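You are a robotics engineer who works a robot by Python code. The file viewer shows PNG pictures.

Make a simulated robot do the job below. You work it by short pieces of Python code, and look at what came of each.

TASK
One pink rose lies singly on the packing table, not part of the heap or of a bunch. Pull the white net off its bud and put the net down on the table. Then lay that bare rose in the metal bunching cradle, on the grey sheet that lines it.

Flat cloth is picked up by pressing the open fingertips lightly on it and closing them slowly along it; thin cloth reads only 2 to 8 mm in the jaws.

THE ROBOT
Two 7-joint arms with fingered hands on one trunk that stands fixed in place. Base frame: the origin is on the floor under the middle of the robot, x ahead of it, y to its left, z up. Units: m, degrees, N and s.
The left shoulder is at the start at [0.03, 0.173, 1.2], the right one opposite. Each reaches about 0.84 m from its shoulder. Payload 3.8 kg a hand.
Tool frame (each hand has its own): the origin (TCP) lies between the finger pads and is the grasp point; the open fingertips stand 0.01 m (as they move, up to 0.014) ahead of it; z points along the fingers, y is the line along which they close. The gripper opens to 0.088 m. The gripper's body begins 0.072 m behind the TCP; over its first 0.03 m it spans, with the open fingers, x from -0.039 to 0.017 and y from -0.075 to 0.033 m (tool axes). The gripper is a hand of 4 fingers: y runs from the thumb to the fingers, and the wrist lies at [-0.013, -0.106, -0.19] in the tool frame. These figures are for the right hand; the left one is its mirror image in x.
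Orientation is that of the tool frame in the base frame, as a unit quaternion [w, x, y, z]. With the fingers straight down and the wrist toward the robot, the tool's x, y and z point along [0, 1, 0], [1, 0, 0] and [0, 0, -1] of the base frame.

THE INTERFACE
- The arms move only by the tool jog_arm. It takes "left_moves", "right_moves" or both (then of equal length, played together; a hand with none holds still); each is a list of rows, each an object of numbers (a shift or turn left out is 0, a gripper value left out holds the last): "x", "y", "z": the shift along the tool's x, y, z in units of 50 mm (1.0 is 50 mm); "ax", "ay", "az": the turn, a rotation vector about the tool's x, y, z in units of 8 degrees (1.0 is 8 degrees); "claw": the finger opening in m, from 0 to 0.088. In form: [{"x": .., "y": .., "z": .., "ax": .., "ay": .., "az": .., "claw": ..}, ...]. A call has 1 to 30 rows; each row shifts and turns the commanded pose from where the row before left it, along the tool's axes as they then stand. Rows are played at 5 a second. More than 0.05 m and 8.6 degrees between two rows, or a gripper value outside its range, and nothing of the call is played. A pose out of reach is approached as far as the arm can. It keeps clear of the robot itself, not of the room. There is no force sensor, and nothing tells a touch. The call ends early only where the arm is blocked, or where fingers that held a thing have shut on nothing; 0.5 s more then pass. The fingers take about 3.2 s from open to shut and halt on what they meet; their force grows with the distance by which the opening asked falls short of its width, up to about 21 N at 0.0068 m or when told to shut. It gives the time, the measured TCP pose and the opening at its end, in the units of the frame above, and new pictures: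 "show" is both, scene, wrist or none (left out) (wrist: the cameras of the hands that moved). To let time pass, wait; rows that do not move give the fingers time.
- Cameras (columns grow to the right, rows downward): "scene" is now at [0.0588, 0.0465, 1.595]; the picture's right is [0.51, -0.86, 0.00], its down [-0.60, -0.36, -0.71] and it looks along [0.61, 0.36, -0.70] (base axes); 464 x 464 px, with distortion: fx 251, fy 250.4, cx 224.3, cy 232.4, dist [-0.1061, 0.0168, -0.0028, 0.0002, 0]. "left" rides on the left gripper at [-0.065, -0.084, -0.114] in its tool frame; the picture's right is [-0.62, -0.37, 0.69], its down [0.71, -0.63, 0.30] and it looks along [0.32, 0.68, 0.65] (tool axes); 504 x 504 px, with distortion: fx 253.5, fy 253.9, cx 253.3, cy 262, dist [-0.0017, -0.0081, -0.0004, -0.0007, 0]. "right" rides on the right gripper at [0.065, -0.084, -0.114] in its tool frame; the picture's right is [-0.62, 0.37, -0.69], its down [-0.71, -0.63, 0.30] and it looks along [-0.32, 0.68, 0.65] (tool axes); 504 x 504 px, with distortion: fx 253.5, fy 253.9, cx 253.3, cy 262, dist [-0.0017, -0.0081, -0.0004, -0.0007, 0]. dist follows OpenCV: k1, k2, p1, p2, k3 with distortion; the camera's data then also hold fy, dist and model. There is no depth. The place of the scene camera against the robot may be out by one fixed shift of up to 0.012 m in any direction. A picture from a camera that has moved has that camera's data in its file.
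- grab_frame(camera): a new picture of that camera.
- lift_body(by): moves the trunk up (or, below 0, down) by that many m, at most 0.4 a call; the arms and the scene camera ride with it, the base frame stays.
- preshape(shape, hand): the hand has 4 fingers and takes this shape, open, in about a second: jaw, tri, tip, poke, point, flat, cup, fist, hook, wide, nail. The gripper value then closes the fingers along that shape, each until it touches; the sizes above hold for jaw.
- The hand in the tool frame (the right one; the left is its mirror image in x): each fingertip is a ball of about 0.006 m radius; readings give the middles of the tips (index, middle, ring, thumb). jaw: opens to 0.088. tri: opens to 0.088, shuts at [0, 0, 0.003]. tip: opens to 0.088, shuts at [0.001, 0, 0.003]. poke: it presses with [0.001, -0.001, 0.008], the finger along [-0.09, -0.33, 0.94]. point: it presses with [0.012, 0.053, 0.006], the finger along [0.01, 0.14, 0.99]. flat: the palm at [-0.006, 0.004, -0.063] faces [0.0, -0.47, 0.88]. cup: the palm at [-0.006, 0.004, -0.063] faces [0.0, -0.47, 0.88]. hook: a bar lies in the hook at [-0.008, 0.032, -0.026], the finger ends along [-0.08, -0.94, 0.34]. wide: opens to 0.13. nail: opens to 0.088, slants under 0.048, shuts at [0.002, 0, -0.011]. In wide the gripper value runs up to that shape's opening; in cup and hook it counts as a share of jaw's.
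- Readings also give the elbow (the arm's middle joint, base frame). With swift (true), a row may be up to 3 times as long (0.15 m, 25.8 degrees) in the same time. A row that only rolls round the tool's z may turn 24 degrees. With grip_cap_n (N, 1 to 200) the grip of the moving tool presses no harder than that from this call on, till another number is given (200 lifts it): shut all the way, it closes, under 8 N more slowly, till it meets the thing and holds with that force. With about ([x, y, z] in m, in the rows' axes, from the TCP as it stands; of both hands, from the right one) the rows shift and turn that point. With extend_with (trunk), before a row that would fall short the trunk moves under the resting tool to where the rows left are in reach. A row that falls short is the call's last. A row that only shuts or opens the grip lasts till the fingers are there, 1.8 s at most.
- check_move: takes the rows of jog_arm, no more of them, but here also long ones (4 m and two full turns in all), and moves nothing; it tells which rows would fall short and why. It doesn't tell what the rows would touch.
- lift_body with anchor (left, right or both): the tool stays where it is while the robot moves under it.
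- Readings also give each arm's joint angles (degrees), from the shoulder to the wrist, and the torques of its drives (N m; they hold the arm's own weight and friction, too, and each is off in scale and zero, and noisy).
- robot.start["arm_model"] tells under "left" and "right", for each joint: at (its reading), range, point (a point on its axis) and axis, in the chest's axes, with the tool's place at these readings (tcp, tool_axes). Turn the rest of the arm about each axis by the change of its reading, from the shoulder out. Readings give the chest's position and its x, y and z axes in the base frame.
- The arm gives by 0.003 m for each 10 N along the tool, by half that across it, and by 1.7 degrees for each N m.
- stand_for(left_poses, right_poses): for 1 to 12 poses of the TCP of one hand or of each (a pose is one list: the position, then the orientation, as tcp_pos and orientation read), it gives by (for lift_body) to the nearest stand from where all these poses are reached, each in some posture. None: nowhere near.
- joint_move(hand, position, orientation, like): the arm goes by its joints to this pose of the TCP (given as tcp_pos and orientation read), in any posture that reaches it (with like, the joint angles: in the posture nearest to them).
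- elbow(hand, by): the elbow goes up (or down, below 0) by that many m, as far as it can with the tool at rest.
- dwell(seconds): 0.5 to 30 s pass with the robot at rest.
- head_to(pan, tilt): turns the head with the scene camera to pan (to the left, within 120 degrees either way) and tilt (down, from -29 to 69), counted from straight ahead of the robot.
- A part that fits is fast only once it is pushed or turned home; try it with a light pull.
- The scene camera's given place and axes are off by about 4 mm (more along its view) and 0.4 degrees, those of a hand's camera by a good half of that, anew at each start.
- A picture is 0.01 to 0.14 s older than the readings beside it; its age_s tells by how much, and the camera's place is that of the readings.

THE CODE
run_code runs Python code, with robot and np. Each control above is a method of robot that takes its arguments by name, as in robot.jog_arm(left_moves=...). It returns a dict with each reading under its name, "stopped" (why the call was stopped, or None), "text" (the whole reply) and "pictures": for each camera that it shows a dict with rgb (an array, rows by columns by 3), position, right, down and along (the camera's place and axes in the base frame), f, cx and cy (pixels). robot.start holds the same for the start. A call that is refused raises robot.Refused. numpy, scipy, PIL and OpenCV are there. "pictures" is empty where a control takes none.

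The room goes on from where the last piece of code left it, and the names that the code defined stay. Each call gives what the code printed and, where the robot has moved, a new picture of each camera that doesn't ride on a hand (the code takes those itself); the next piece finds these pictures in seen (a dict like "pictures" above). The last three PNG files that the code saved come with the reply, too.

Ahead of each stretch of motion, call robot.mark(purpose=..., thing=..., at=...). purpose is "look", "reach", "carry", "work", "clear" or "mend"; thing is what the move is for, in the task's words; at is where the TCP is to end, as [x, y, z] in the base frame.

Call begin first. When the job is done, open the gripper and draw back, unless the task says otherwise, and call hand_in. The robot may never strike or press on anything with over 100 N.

Request:
begin()

```text
The code runs in /workdir/runs/start0.
clock: 0.0
left_tcp_pos: [0.3218, 0.4382, 1.0546]
left_orientation: [0.0, 0.707, 0.708, 0.001]
left_gripper_width: 0.0877
left_shape: jaw
left_fingertips: [[-0.0047, 0.0492, 0.0017], [0.0083, 0.0505, 0.0025], [0.0233, 0.0495, 0.0001], [0.0003, -0.0505, 0.0006]]
left_joint angles: [40.2, 6.0, -13.3, 127.7, 67.6, 21.5, -119.0]
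left_joint torques: [-1.81, -10.05, 2.28, -4.58, 0.18, 0.3, 0.1]
left_elbow: [0.0767, 0.3266, 1.4806]
right_tcp_pos: [0.5313, 0.0087, 1.0602]
right_orientation: [0.0, 0.707, 0.707, 0.0]
right_gripper_width: 0.0878
right_shape: jaw
right_fingertips: [[0.0053, 0.049, 0.002], [-0.0093, 0.0501, 0.0035], [-0.0231, 0.0505, 0.0], [0.0, -0.0507, 0.0012]]
right_joint angles: [-30.4, 41.6, -8.3, 105.3, -80.3, 25.3, 91.5]
right_joint torques: [-4.63, -11.16, 0.92, -3.7, -0.16, -0.04, -0.02]
right_elbow: [0.2381, -0.1351, 1.445]
trunk travel left (down, up): [-0.207, 0.383]
chest position: [0.0004, -0.0, 1.2005]
chest axes: [[1.0, 0.0004, -0.0002], [-0.0004, 1.0, -0.0001], [0.0002, 0.0001, 1.0]]
head pan, tilt: [30.6, 44.6]
at 0 s; pictures: scene
```

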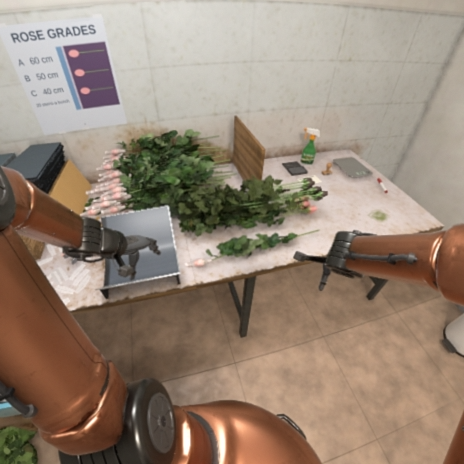

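```python
from PIL import Image
import cv2
print(robot.start.keys())
print(robot.start['arm_model'])
def save(p,name,scale=2,crop=None):
    im=Image.fromarray(p['rgb'] if isinstance(p,dict) else p)
    if crop: im=im.crop(crop)
    im=im.resize((int(im.width*scale),int(im.height*scale)),Image.BICUBIC)
    im.save(name)
P={}
for c in ['scene','left','right']:
    r=robot.grab_frame(camera=c)
    P[c]=r['pictures'][c]
    print({k:v for k,v in P[c].items() if k!='rgb'})
save(P['scene'],'scene.png',2.5)
save(P['left'],'left.png');save(P['right'],'right.png')
```

```text
dict_keys(['stopped', 'text', 'clock', 'left_tcp_pos', 'left_orientation', 'left_gripper_width', 'left_shape', 'left_fingertips', 'left_joint angles', 'left_joint torques', 'left_elbow', 'right_tcp_pos', 'right_orientation', 'right_gripper_width', 'right_shape', 'right_fingertips', 'right_joint angles', 'right_joint torques', 'right_elbow', 'trunk travel left (down, up)', 'chest position', 'chest axes', 'head pan, tilt', 'pictures', 'arm_model'])
{'left': {'at': [40.24, 5.97, -13.32, 127.73, 67.56, 21.48, -118.99], 'range': [[-129.0, 129.0], [-84.0, 118.0], [-147.0, 147.0], [2.0, 147.0], [-164.0, 164.0], [-115.0, 115.0], [-172.0, 172.0]], 'point': [[0.0298, 0.1191, -0.1483], [0.0297, 0.1733, 0.0003], [0.0374, 0.2124, 0.0884], [0.0762, 0.329, 0.281], [0.1311, 0.3865, 0.2176], [0.2157, 0.4513, 0.0456], [0.2578, 0.4514, -0.0103]], 'axis': [[-0.0002, 0.3428, 0.9394], [-0.6459, 0.7171, -0.2618], [-0.0792, -0.404, -0.9113], [-0.8035, 0.567, -0.1816], [-0.4183, -0.3206, 0.8499], [-0.6983, -0.485, -0.5266], [-0.6019, -0.0004, 0.7986]], 'slides': [False, False, False, False, False, False, False], 'tcp': [0.3216, 0.4388, -0.1442], 'tool_axes': [[-0.0005, 1.0, 0.0001], [1.0, 0.0005, 0.0002], [0.0002, 0.0001, -1.0]]},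 'right': {'at': [-30.36, 41.59, -8.27, 105.34, -80.35, 25.34, 91.54], 'range': [[-129.0, 129.0], [-84.0, 118.0], [-147.0, 147.0], [2.0, 147.0], [-164.0, 164.0], [-115.0, 115.0], [-172.0, 172.0]], 'point': [[0.0298, -0.1194, -0.1483], [0.0297, -0.1736, 0.0002], [0.0851, -0.1679, 0.0793], [0.2396, -0.1384, 0.245], [0.3168, -0.0913, 0.1987], [0.425, -0.0046, 0.0512], [0.4671, -0.0046, -0.0047]], 'axis': [[0.0002, 0.343, -0.9393], [-0.5055, 0.8105, 0.2959], [0.5726, 0.0586, 0.8177], [-0.4073, 0.886, 0.2217], [0.5347, 0.4282, -0.7286], [-0.7983, -0.0271, -0.6017], [0.6019, 0.0003, -0.7986]], 'slides': [False, False, False, False, False, False, False], 'tcp': [0.5309, 0.008, -0.1386], 'tool_axes': [[-0.0004, 1.0, 0.0001], [1.0, 0.0004, 0.0001], [0.0001, 0.0001, -1.0]]}}
{'position': array([0.0588, 0.0465, 1.595 ]), 'right': array([ 0.5088, -0.8609,  0.    ]), 'down': array([-0.6044, -0.3572, -0.7121]), 'along': array([ 0.613 ,  0.3624, -0.7021]), 'f': 251.0, 'cx': 224.3, 'cy': 232.4, 'fy': 250.4, 'dist': array([-0.1061,  0.0168, -0.0028,  0.0002,  0.    ]), 'model': 'radial', 'age_s': 0.03}
{'position': array([0.2385, 0.3736, 1.1692]), 'right': array([-0.3685, -0.6198, -0.6928]), 'down': array([-0.6309,  0.7141, -0.3032]), 'along': array([ 0.6827,  0.3253, -0.6542]), 'f': 253.5, 'cx': 253.3, 'cy': 262.0, 'fy': 253.9, 'dist': array([-0.0017, -0.0081, -0.0004, -0.0007,  0.    ]), 'model': 'radial', 'age_s': 0.045}
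{'position': array([0.4476, 0.074 , 1.1737]), 'right': array([ 0.3683, -0.6205,  0.6923]), 'down': array([-0.6298, -0.7144, -0.3052]), 'along': array([ 0.6839, -0.3236, -0.6539]), 'f': 253.5, 'cx': 253.3, 'cy': 262.0, 'fy': 253.9, 'dist': array([-0.0017, -0.0081, -0.0004, -0.0007,  0.    ]), 'model': 'radial', 'age_s': 0.04}
at 0 s; pictures: scene.png, left.png, right.png
```

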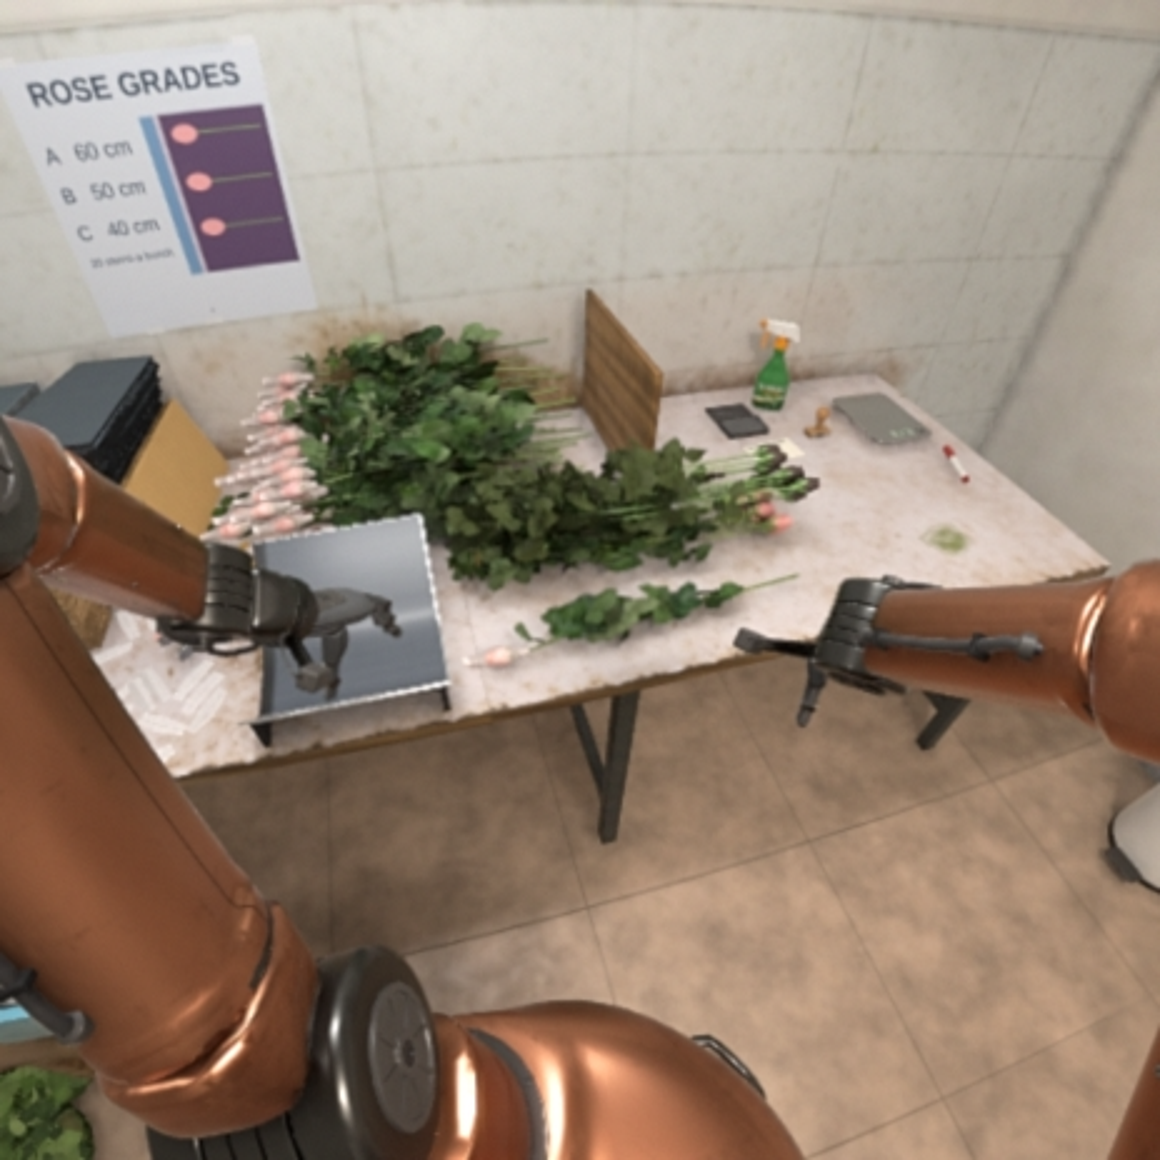

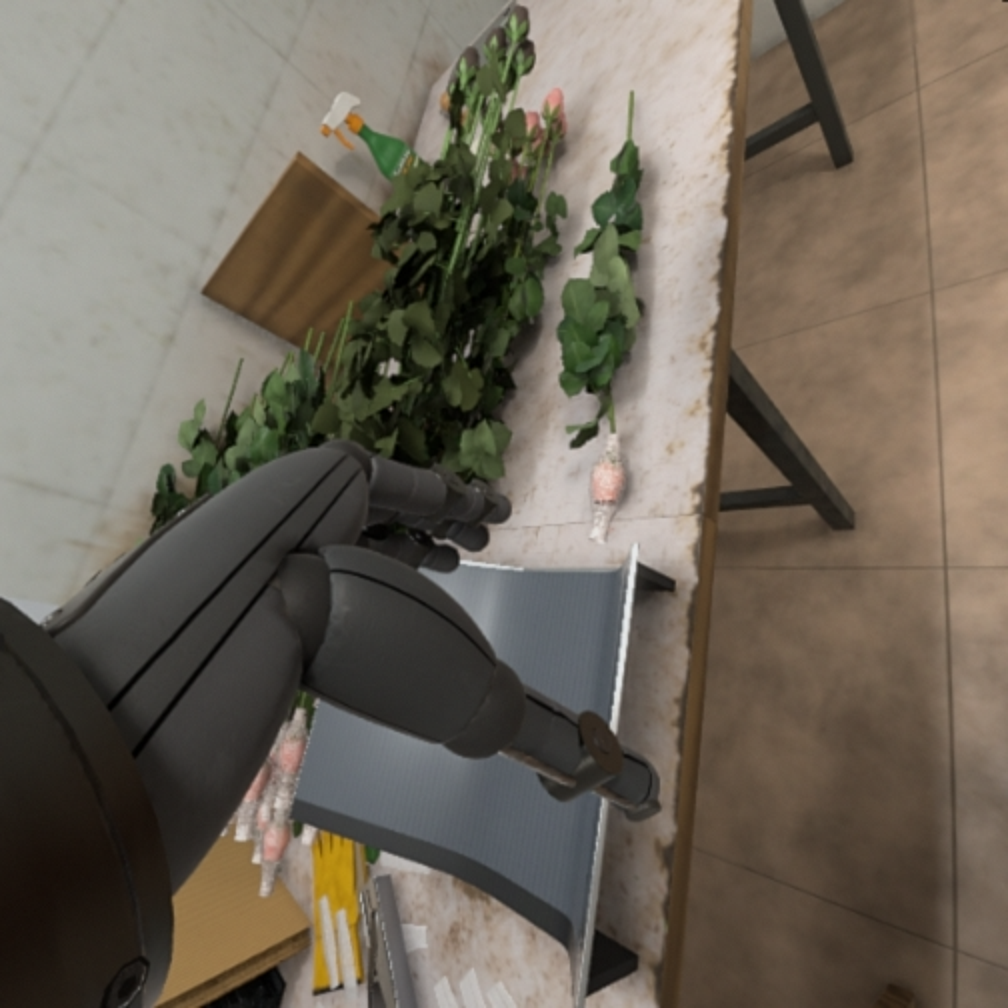

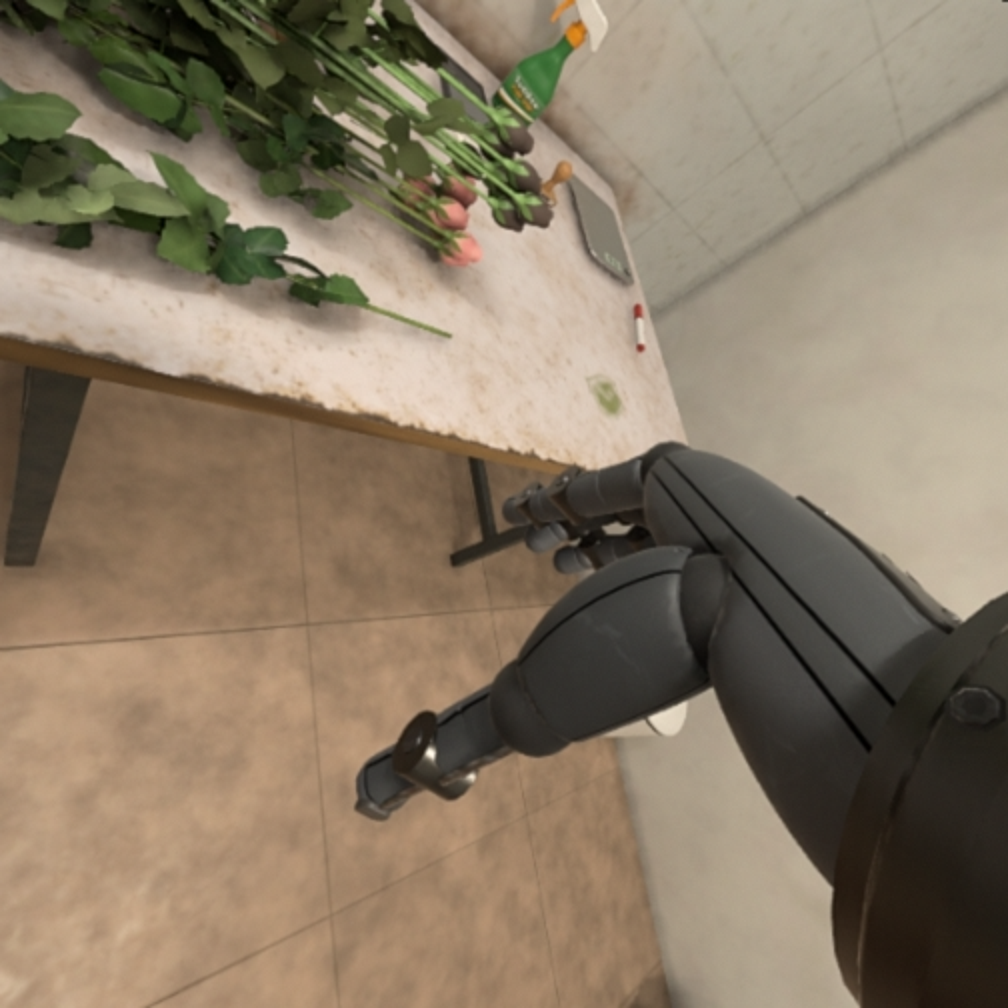

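```python
from scipy.spatial.transform import Rotation as Rot, Slerp
from PIL import ImageDraw
np.set_printoptions(precision=4,suppress=True)
def K(p): return np.array([[p['f'],0,p['cx']],[0,p.get('fy',p['f']),p['cy']],[0,0,1.]])
def RC(p): return np.array([p['right'],p['down'],p['along']])
def ray(p,u,v):
    x=cv2.undistortPointsIter(np.array([[[u,v]]],float),K(p),np.array(p['dist']),None,None,(3,100,1e-9))[0,0]
    d=RC(p).T@np.array([x[0],x[1],1.]); return np.array(p['position']),d/np.linalg.norm(d)
def onz(p,u,v,z):
    o,d=ray(p,u,v); return o+d*(z-o[2])/d[2]
def proj(p,X):
    X=np.atleast_2d(X).astype(float); c=(X-p['position'])@RC(p).T
    return cv2.projectPoints(c,np.zeros(3),np.zeros(3),K(p),np.array(p['dist']))[0][:,0]
def tri(*obs):
    A=np.zeros((3,3));b=np.zeros(3);rs=[]
    for p,u,v in obs:
        o,d=ray(p,u,v);M=np.eye(3)-np.outer(d,d);A+=M;b+=M@o;rs.append((o,M))
    X=np.linalg.solve(A,b); return X,[round(float(np.linalg.norm(M@(X-o))),4) for o,M in rs]
def zoom(p,name,crop,scale=8,pts=None,step=10):
    im=Image.fromarray(p['rgb']).crop(crop); im=im.resize((int(im.width*scale),int(im.height*scale)),Image.BICUBIC)
    d=ImageDraw.Draw(im)
    for u in range((crop[0]//step+1)*step,crop[2],step):
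        x=(u-crop[0]+.5)*scale; d.line([x,0,x,8],fill='blue'); d.text((x-8,9),str(u),fill='blue')
    for v in range((crop[1]//step+1)*step,crop[3],step):
        y=(v-crop[1]+.5)*scale; d.line([0,y,8,y],fill='blue'); d.text((10,y-5),str(v),fill='blue')
    for u in range((crop[0]//step+1)*step,crop[2],step):
        for v in range((crop[1]//step+1)*step,crop[3],step):
            x=(u-crop[0]+.5)*scale;y=(v-crop[1]+.5)*scale; d.ellipse([x-1,y-1,x+1,y+1],fill='blue')
    if pts is not None:
        for u,v in proj(p,pts):
            x=(u-crop[0]+.5)*scale;y=(v-crop[1]+.5)*scale; d.ellipse([x-3,y-3,x+3,y+3],outline='red')
    im.save(name)
zoom(P['scene'],'a.png',(170,215,330,295),7)
zoom(P['left'],'b.png',(260,170,360,300),8)
zoom(P['scene'],'c.png',(30,190,200,320),6)
```

```text
at 0 s; pictures: a.png, b.png, c.png
```

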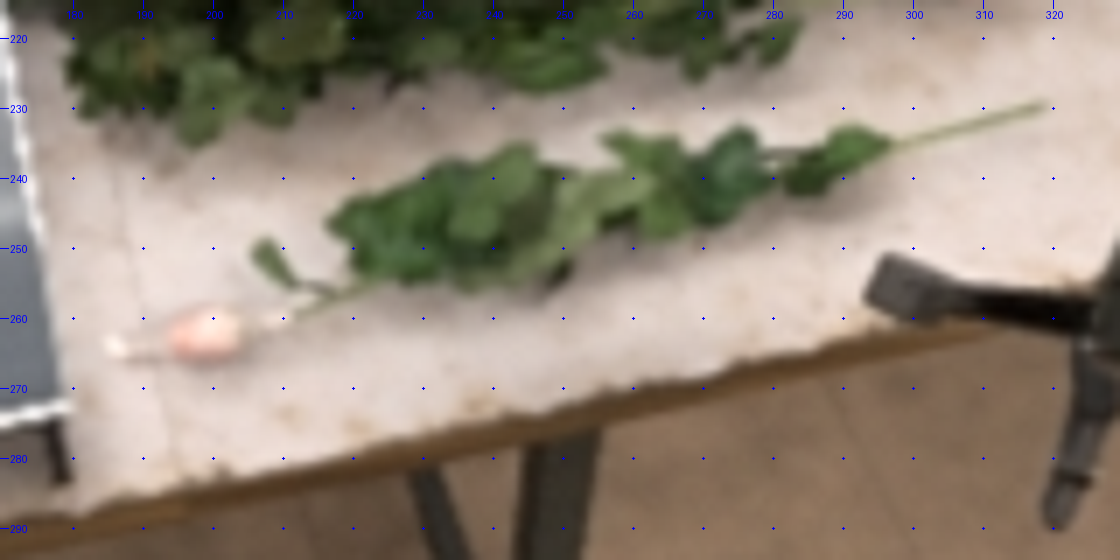

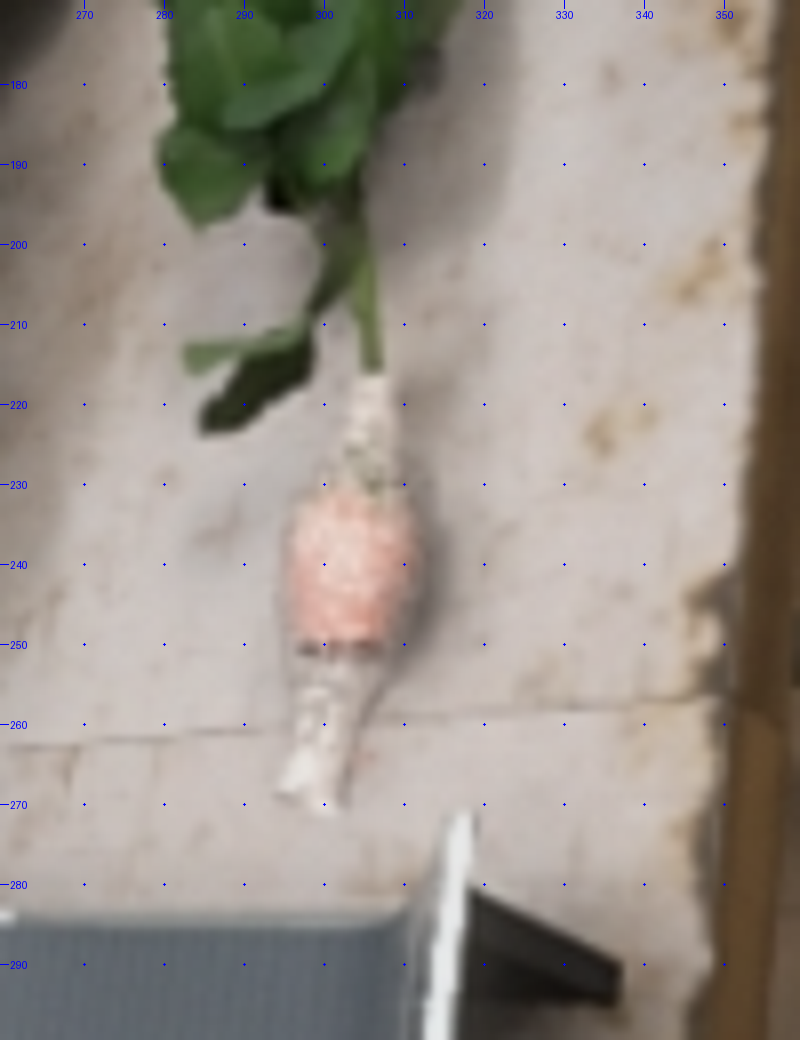

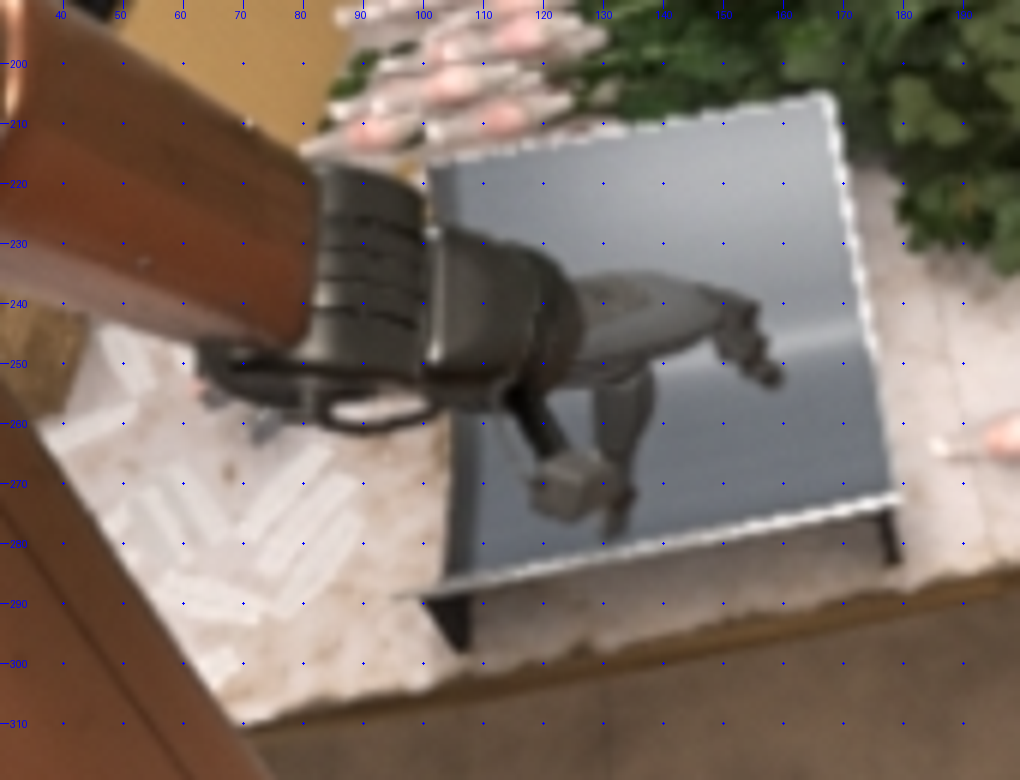

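```python
S,L,Rr=P['scene'],P['left'],P['right']
print('bud',tri((S,199,262.5),(L,303.5,240.5)))
print('net tip',tri((S,185,264),(L,298,270)))
print('net base',tri((S,210,260),(L,306,216)))
print('stem end',tri((S,319,229.8),(L,315.7,45.5),(Rr,225.5,167.7)))
print('stem end LR',tri((L,315.7,45.5),(Rr,225.5,167.7)))
print('cradle corner near right',tri((S,179.5,272.5),(L,317.5,271)))
print('cradle foot near right',tri((S,178.5,283.5),(L,337,293)))
print('cradle foot near left',tri((S,107,298),(L,318,482)))
print('rubber',tri((S,378.5,215),(Rr,302.5,197)))
print('marker',tri((S,386.3,192),(Rr,320,174.5)))
print('stain',tri((S,210,273.5),(L,335,224)))
zoom(P['left'],'a.png',(130,260,370,504),4,step=20)
zoom(P['left'],'b.png',(250,30,380,230),5)
zoom(P['right'],'c.png',(0,20,250,220),4,step=20)
```

```text
bud (array([0.5268, 0.4358, 0.8381]), [0.0013, 0.0013])
net tip (array([0.4894, 0.4742, 0.8428]), [0.0024, 0.0024])
net base (array([0.5551, 0.4035, 0.8439]), [0.0011, 0.0011])
stem end (array([0.9888, 0.0833, 0.796 ]), [0.0061, 0.0023, 0.0039])
stem end LR (array([0.9911, 0.0802, 0.7924]), [0.0005, 0.0005])
cradle corner near right (array([0.4167, 0.4345, 0.9051]), [0.0001, 0.0001])
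cradle foot near right (array([0.4153, 0.4497, 0.8306]), [0.0011, 0.0011])
cradle foot near left (array([0.2516, 0.6859, 0.7449]), [0.0059, 0.0059])
rubber (array([ 1.301 , -0.1645,  0.7666]), [0.0053, 0.0053])
marker (array([ 1.5385, -0.1832,  0.7768]), [0.0064, 0.0064])
stain (array([0.5187, 0.3816, 0.8157]), [0.0005, 0.0005])
at 0 s; pictures: a.png, b.png, c.png
```

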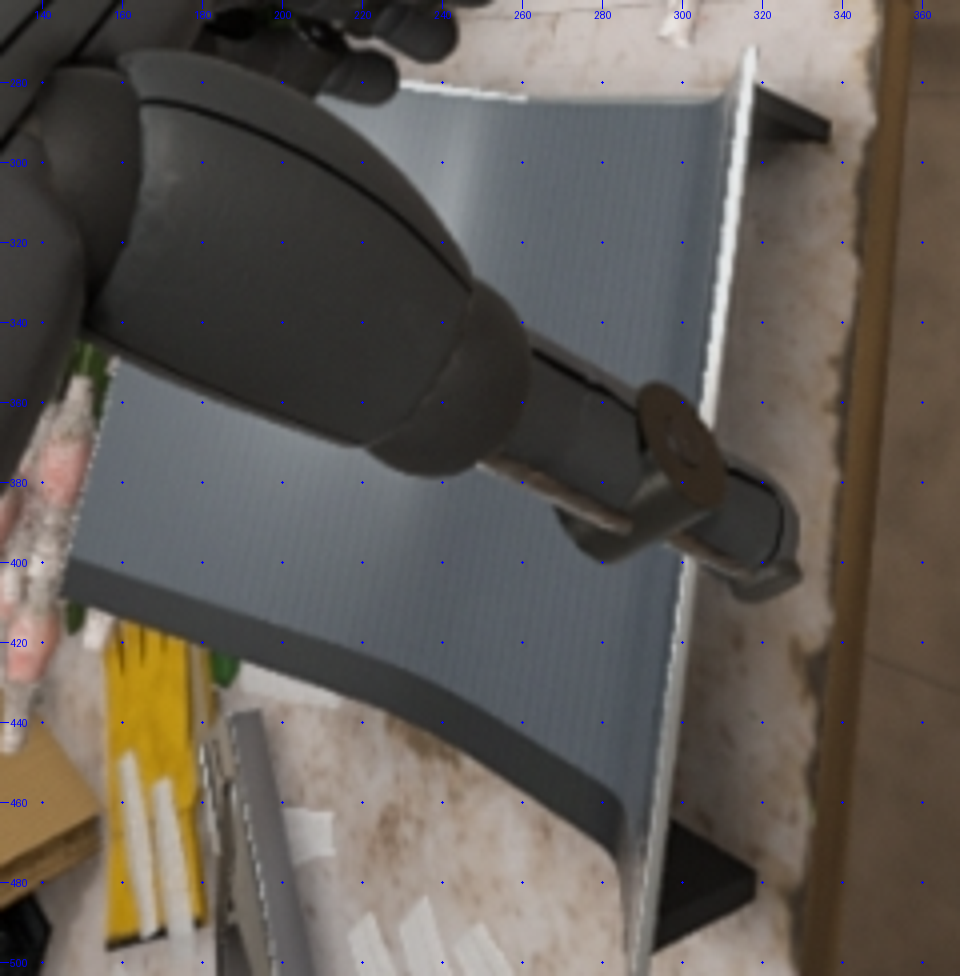

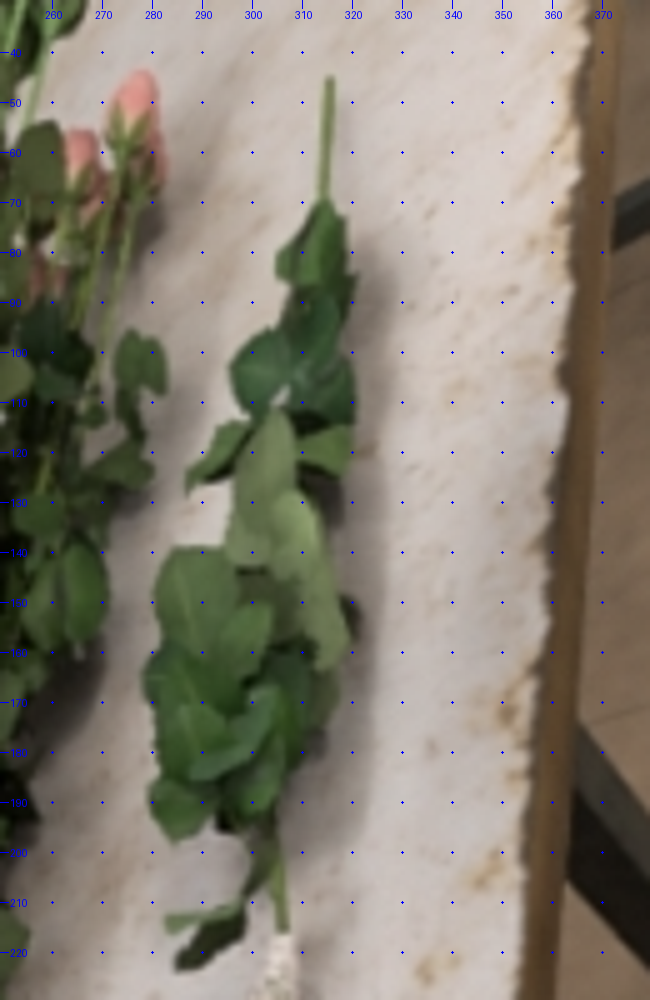

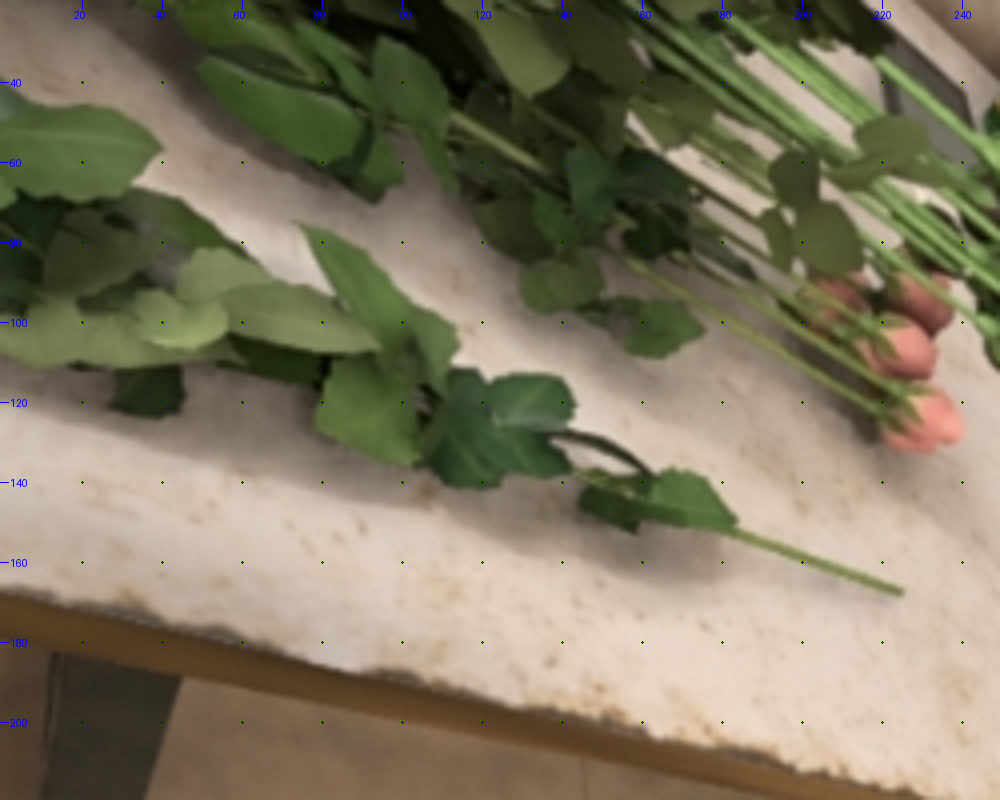

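```python
def q2R(q): return Rot.from_quat([q[1],q[2],q[3],q[0]]).as_matrix()
def R2q(R):
    q=Rot.from_matrix(R).as_quat(); return [float(q[3]),float(q[0]),float(q[1]),float(q[2])]
def tips(r,h): return np.array(r[h+'_tcp_pos'])+np.array(r[h+'_fingertips'])@q2R(r[h+'_orientation']).T
def ortho(p,z,x0,x1,y0,y1,res=0.001):
    xs=np.arange(x1,x0,-res); ys=np.arange(y1,y0,-res)
    X,Y=np.meshgrid(xs,ys,indexing='ij'); W=np.stack([X,Y,np.full_like(X,z)],-1).reshape(-1,3)
    c=(W-p['position'])@RC(p).T
    x=c[:,0]/c[:,2];y=c[:,1]/c[:,2];r2=x*x+y*y;k1,k2,p1,p2,k3=p['dist'];f=1+k1*r2+k2*r2*r2
    u=p['f']*(x*f+2*p1*x*y+p2*(r2+2*x*x))+p['cx'];v=p['fy']*(y*f+p1*(r2+2*y*y)+2*p2*x*y)+p['cy']
    bad=(c[:,2]<=0)|(r2>2.6);u[bad]=-5
    return cv2.remap(p['rgb'],u.reshape(X.shape).astype('f4'),v.reshape(X.shape).astype('f4'),cv2.INTER_CUBIC)
def grid(im,x0,x1,y0,y1,res=0.001,st=0.1):
    im=Image.fromarray(im);d=ImageDraw.Draw(im)
    for x in np.arange(np.ceil(x0/st)*st,x1,st):
        for y in np.arange(np.ceil(y0/st)*st,y1,st):
            u=(y1-y)/res;v=(x1-x)/res;d.line([u-4,v,u+4,v],fill='blue');d.line([u,v-4,u,v+4],fill='blue');d.text((u+2,v+2),'%.2f,%.2f'%(x,y),fill='blue')
    return im
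B=(0.1,1.1,0.0,1.0)
grid(ortho(S,0.81,*B),*B).save('a.png');grid(ortho(L,0.81,*B),*B).save('b.png')
zoom(S,'c.png',(100,220,350,300),5,pts=np.vstack([tips(robot.start,'left'),tips(robot.start,'right')]))
```

```text
at 0 s; pictures: a.png, b.png, c.png
```

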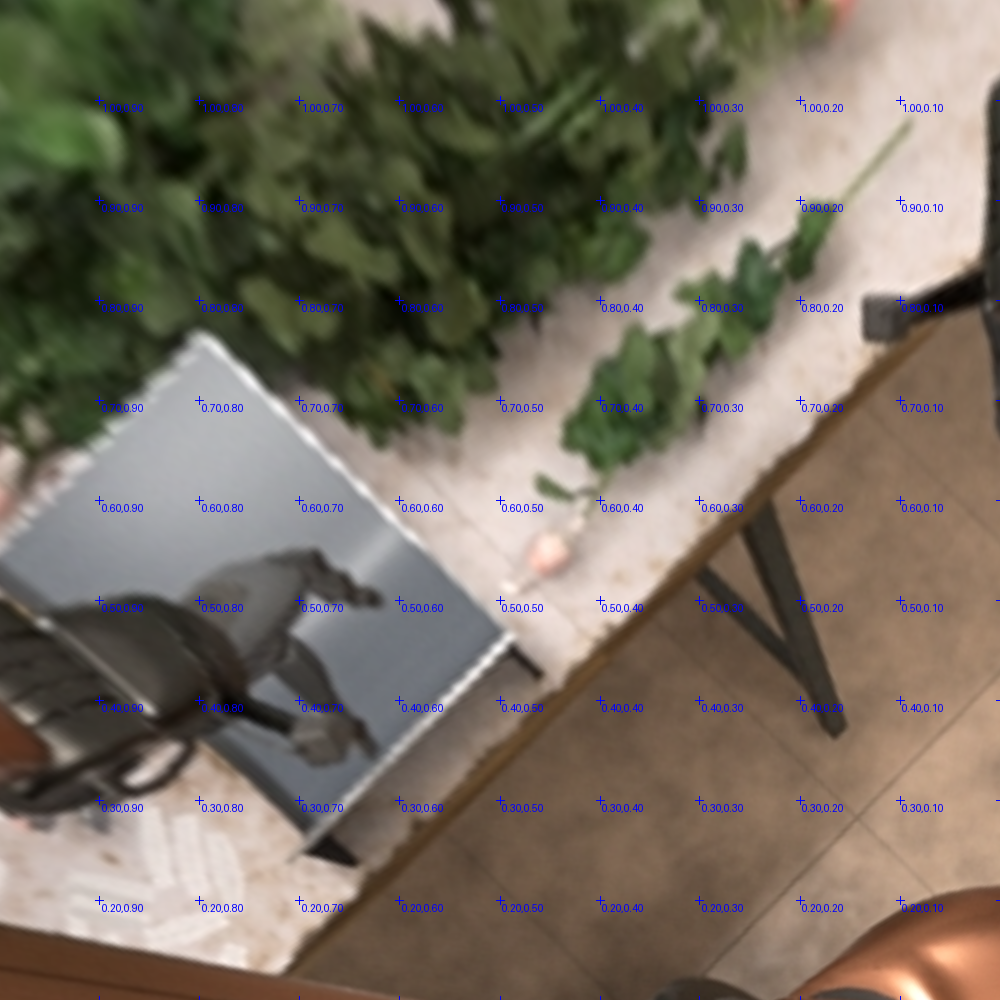

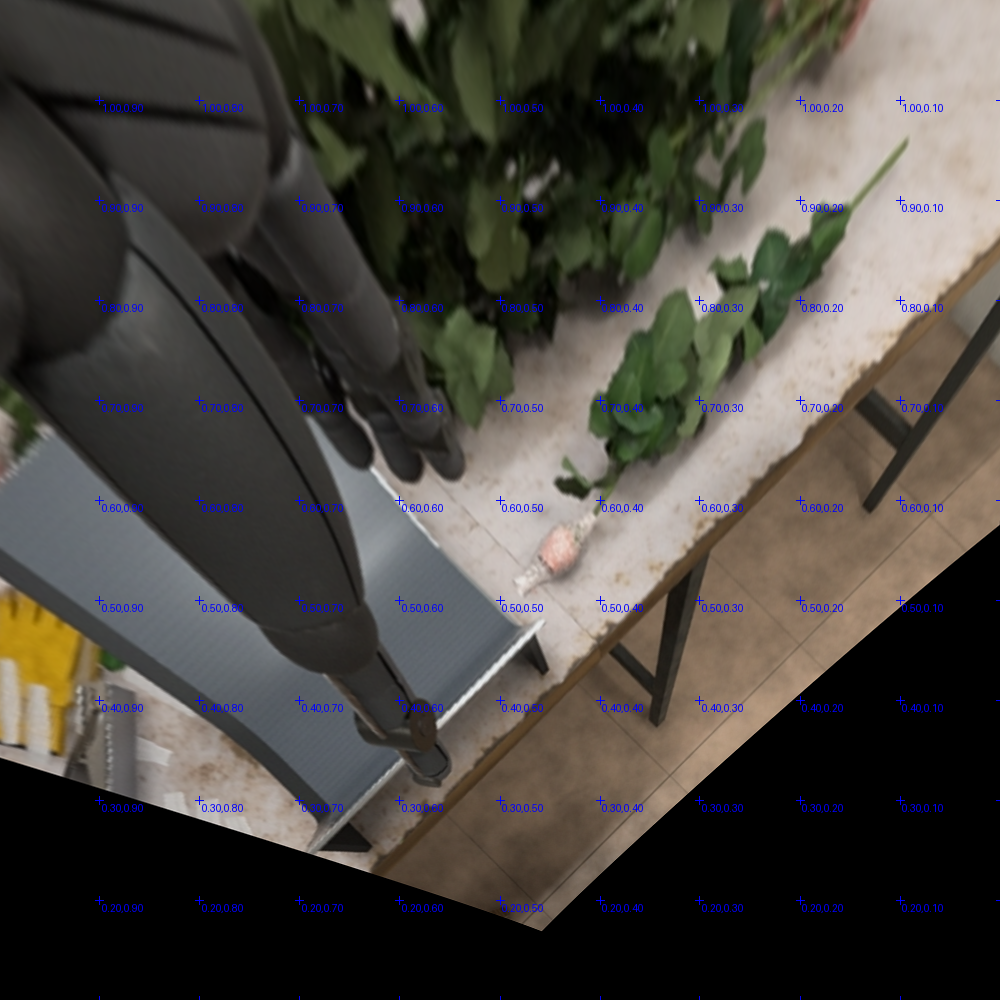

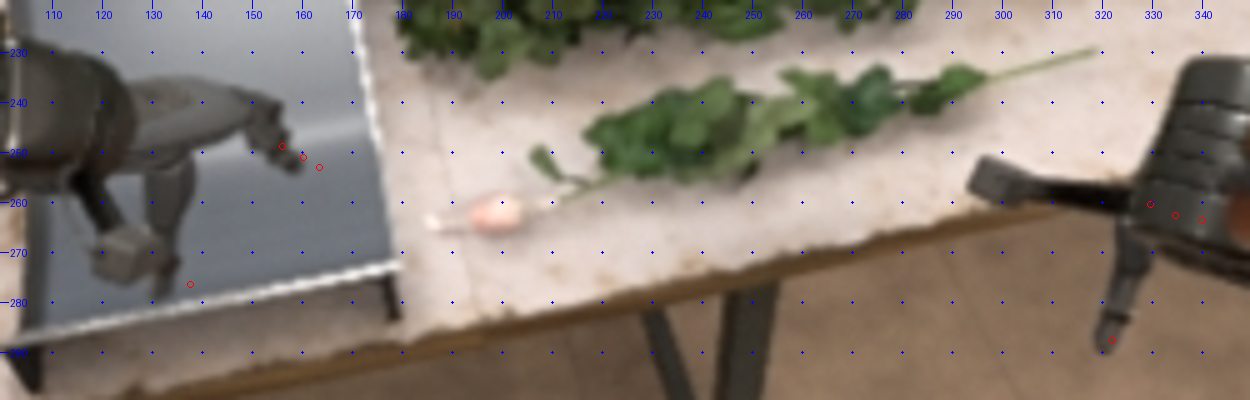

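```python
from scipy.optimize import least_squares
AM=robot.start['arm_model']
def fk(h,q,cz=1.2005):
    m=AM[h];R=np.eye(3);t=np.zeros(3);pts=[]
    for i in range(7):
        p=np.array(m['point'][i]);a=np.array(m['axis'][i]);a=a/np.linalg.norm(a)
        pts.append(R@p+t)
        Ri=Rot.from_rotvec(a*np.radians(q[i]-m['at'][i])).as_matrix()
        t=t+R@(p-Ri@p);R=R@Ri
    o=np.array([0,0,cz])
    return R@np.array(m['tcp'])+t+o,R@np.array(m['tool_axes']).T,np.array(pts)+o
def ik(h,p,R,q0,cz=1.2005,w=2e-5):
    lo,hi=np.array(AM[h]['range']).T;q0=np.clip(q0,lo+2.1,hi-2.1)
    def f(q):
        pp,RR,_=fk(h,q,cz);return np.r_[pp-p,0.2*Rot.from_matrix(RR@R.T).as_rotvec(),w*(q-q0)]
    s=least_squares(f,q0,bounds=(lo+2,hi-2));return s.x,np.linalg.norm(s.fun[:6])
p,R,pts=fk('left',AM['left']['at']);print(p,R,np.linalg.norm(pts[1]-pts[3]),np.linalg.norm(pts[5]-pts[3]))
zoom(L,'a.png',(180,220,350,430),5,pts=tips(robot.start,'left'))
zoom(Rr,'b.png',(160,210,340,430),4.5,pts=tips(robot.start,'right'))
B2=(0.6,1.2,-0.2,0.4)
ims=[ortho(p_,0.80,*B2,res=0.001) for p_ in (S,L,Rr)]
def enh(im):
    g=im.astype('f4');b=cv2.GaussianBlur(g,(0,0),12);return np.clip(b+(g-b)*4,0,255).astype('u1')
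Image.fromarray(np.hstack([np.array(grid(enh(i),*B2)) for i in ims])).save('c.png')
```

```text
[0.3216 0.4388 1.0563] [[-0.0005  1.      0.0002]
 [ 1.      0.0005  0.0001]
 [ 0.0001  0.0002 -1.    ]] 0.3243412246384972 0.29971770051166485
at 0 s; pictures: a.png, b.png, c.png
```

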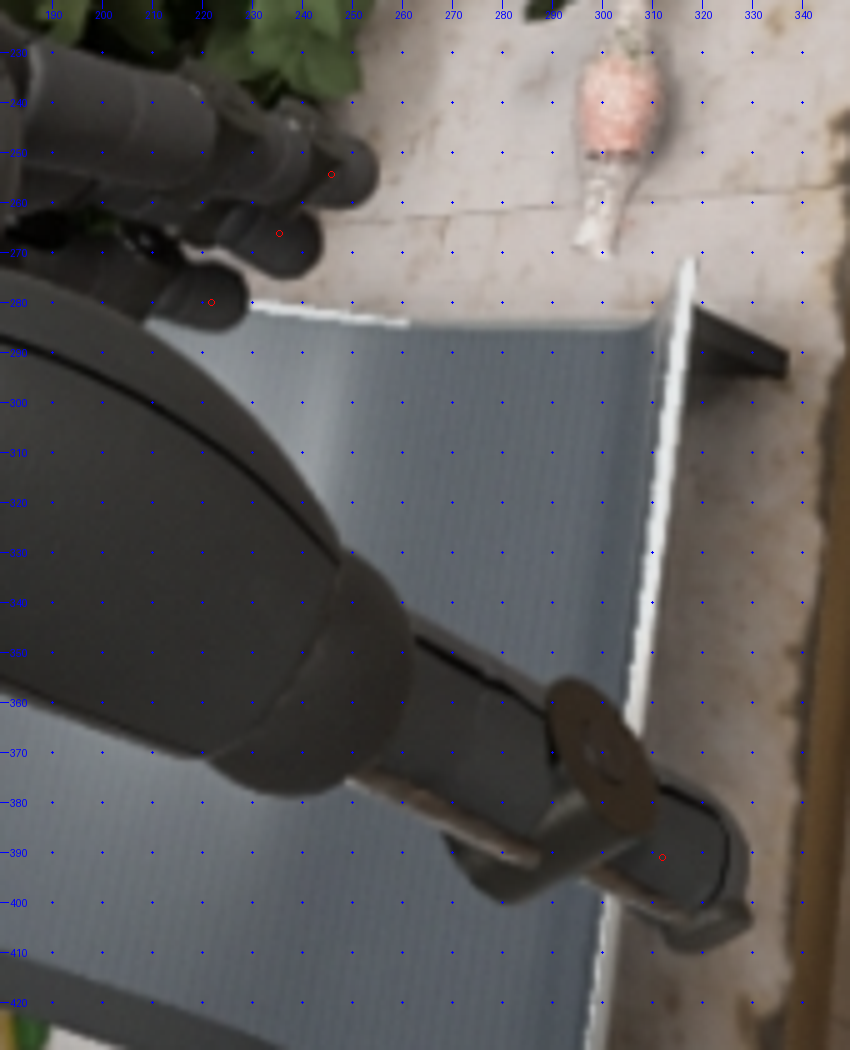

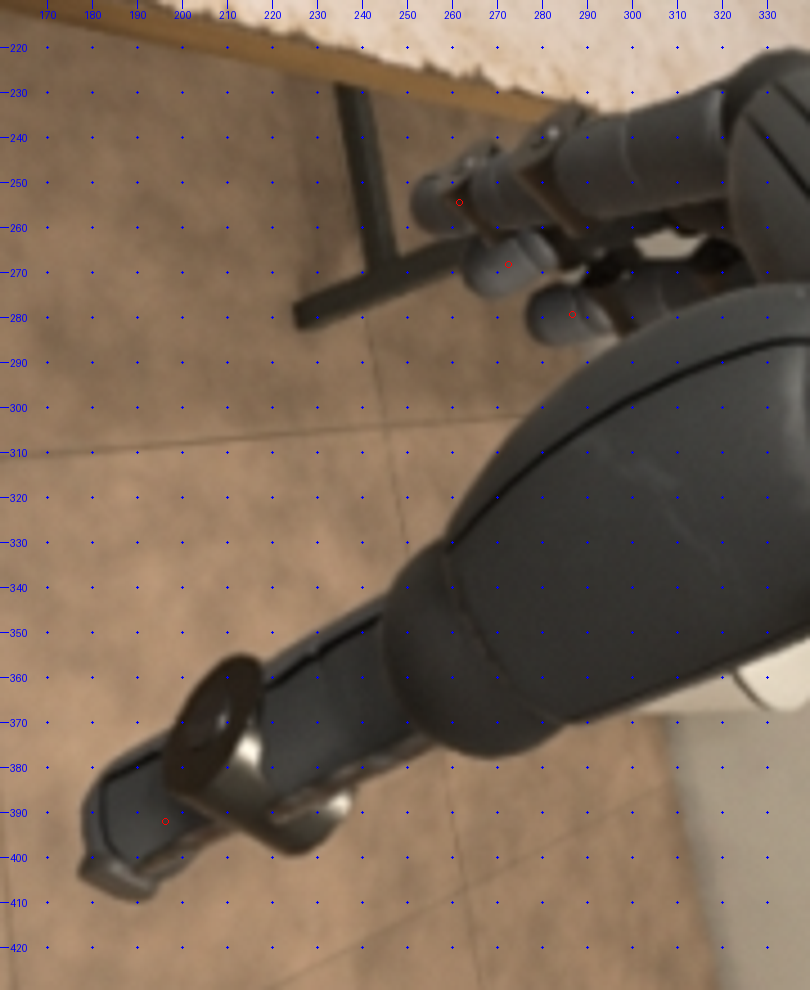

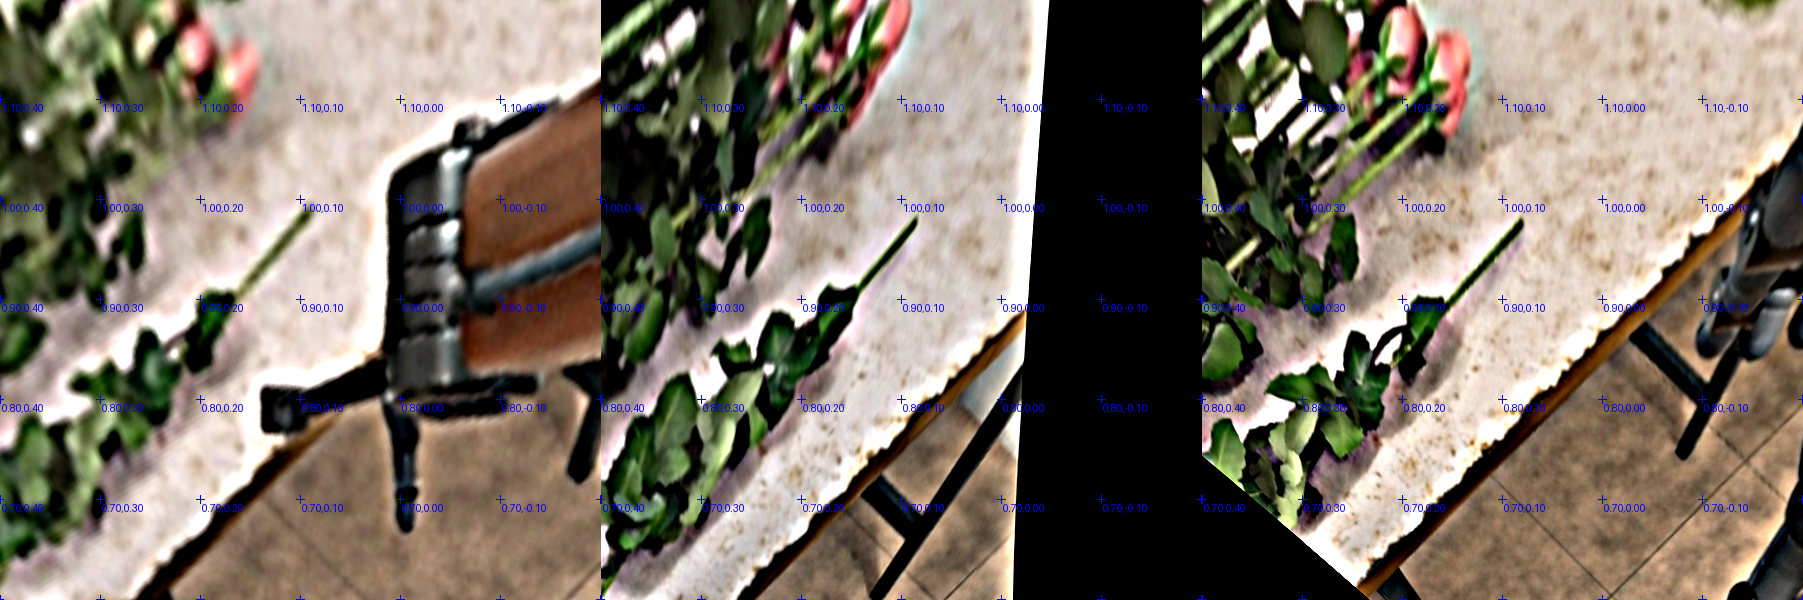

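```python
def hp(im,s1=1.5,s2=7):
    g=im.astype('f4')[...,2];return cv2.GaussianBlur(g,(0,0),s1)-cv2.GaussianBlur(g,(0,0),s2)
def match(pa,pb,x,y,z,h=0.022,m=0.03,s1=1.5,res=0.001):
    A=hp(ortho(pa,z,x-h-m,x+h+m,y-h-m,y+h+m,res),s1);Bm=hp(ortho(pb,z,x-h-m,x+h+m,y-h-m,y+h+m,res),s1)
    k=int(round(m/res));T=A[k:-k,k:-k];c=cv2.matchTemplate(Bm,T,cv2.TM_CCOEFF_NORMED);i,j=np.unravel_index(c.argmax(),c.shape)
    ua=proj(pa,[x,y,z])[0];ub=proj(pb,[x-(i-k)*res,y-(j-k)*res,z])[0]
    return ua,ub,c.max(),(-(i-k),-(j-k))
for x,y in [(0.70,0.235),(0.74,0.195),(0.78,0.16),(0.83,0.11),(0.88,0.06),(0.92,0.03),(0.96,0.02),(1.0,-0.03),(1.04,0.08)]:
    ua,ub,c,s=match(L,Rr,x,y,0.80);print(x,y,round(c,2),s,tri((L,*ua),(Rr,*ub)))
print()
for x,y in [(0.53,0.39),(0.58,0.35),(0.63,0.30),(0.70,0.235),(0.74,0.195),(0.96,0.05),(1.04,0.08),(0.6,0.52),(0.47,0.45)]:
    ua,ub,c,s=match(L,S,x,y,0.80,s1=2.5);print(x,y,round(c,2),s,tri((L,*ua),(S,*ub)))
B3=(0.35,0.95,0.05,0.65)
Image.fromarray(np.hstack([np.array(grid(enh(ortho(i,0.8,*B3)),*B3)) for i in (S,L)])).save('c.png')
```

```text
0.7 0.235 0.93 (np.int64(8), np.int64(-14)) (array([0.7208, 0.2283, 0.7826]), [0.0006, 0.0006])
0.74 0.195 0.94 (np.int64(8), np.int64(-13)) (array([0.7616, 0.187 , 0.7836]), [0.0004, 0.0004])
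0.78 0.16 0.93 (np.int64(8), np.int64(-13)) (array([0.8034, 0.1504, 0.7836]), [0.0004, 0.0004])
0.83 0.11 0.95 (np.int64(8), np.int64(-13)) (array([0.8557, 0.0982, 0.7835]), [0.0004, 0.0004])
0.88 0.06 0.92 (np.int64(7), np.int64(-12)) (array([0.9055, 0.0471, 0.7848]), [0.0005, 0.0005])
0.92 0.03 0.95 (np.int64(7), np.int64(-12)) (array([0.9472, 0.0159, 0.7847]), [0.0005, 0.0005])
0.96 0.02 0.95 (np.int64(6), np.int64(-12)) (array([0.9884, 0.0055, 0.7847]), [0.0007, 0.0007])
1.0 -0.03 0.63 (np.int64(-16), np.int64(-1)) (array([ 0.9938, -0.0303,  0.7984]), [0.0048, 0.0048])
1.04 0.08 0.8 (np.int64(5), np.int64(-12)) (array([1.0709, 0.0681, 0.7848]), [0.0009, 0.0009])

0.53 0.39 0.94 (np.int64(-1), np.int64(4)) (array([0.5229, 0.3897, 0.8095]), [0.0004, 0.0004])
0.58 0.35 0.84 (np.int64(2), np.int64(4)) (array([0.5765, 0.3509, 0.8058]), [0.0015, 0.0015])
0.63 0.3 0.54 (np.int64(2), np.int64(-1)) (array([0.6333, 0.2996, 0.7975]), [0.0004, 0.0004])
0.7 0.235 0.84 (np.int64(6), np.int64(-1)) (array([0.707 , 0.2339, 0.7963]), [0.0017, 0.0017])
0.74 0.195 0.88 (np.int64(10), np.int64(-2)) (array([0.7518, 0.1926, 0.7943]), [0.0027, 0.0027])
0.96 0.05 0.53 (np.int64(20), np.int64(-3)) (array([0.9802, 0.0446, 0.7942]), [0.0049, 0.0049])
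1.04 0.08 0.82 (np.int64(24), np.int64(-5)) (array([1.0693, 0.0727, 0.7907]), [0.0047, 0.0047])
0.6 0.52 0.9 (np.int64(0), np.int64(12)) (array([0.5801, 0.5134, 0.8244]), [0.0037, 0.0037])
0.47 0.45 0.71 (np.int64(-7), np.int64(21)) (array([0.4303, 0.4369, 0.8638]), [0.0002, 0.0002])
at 0 s; pictures: c.png
```

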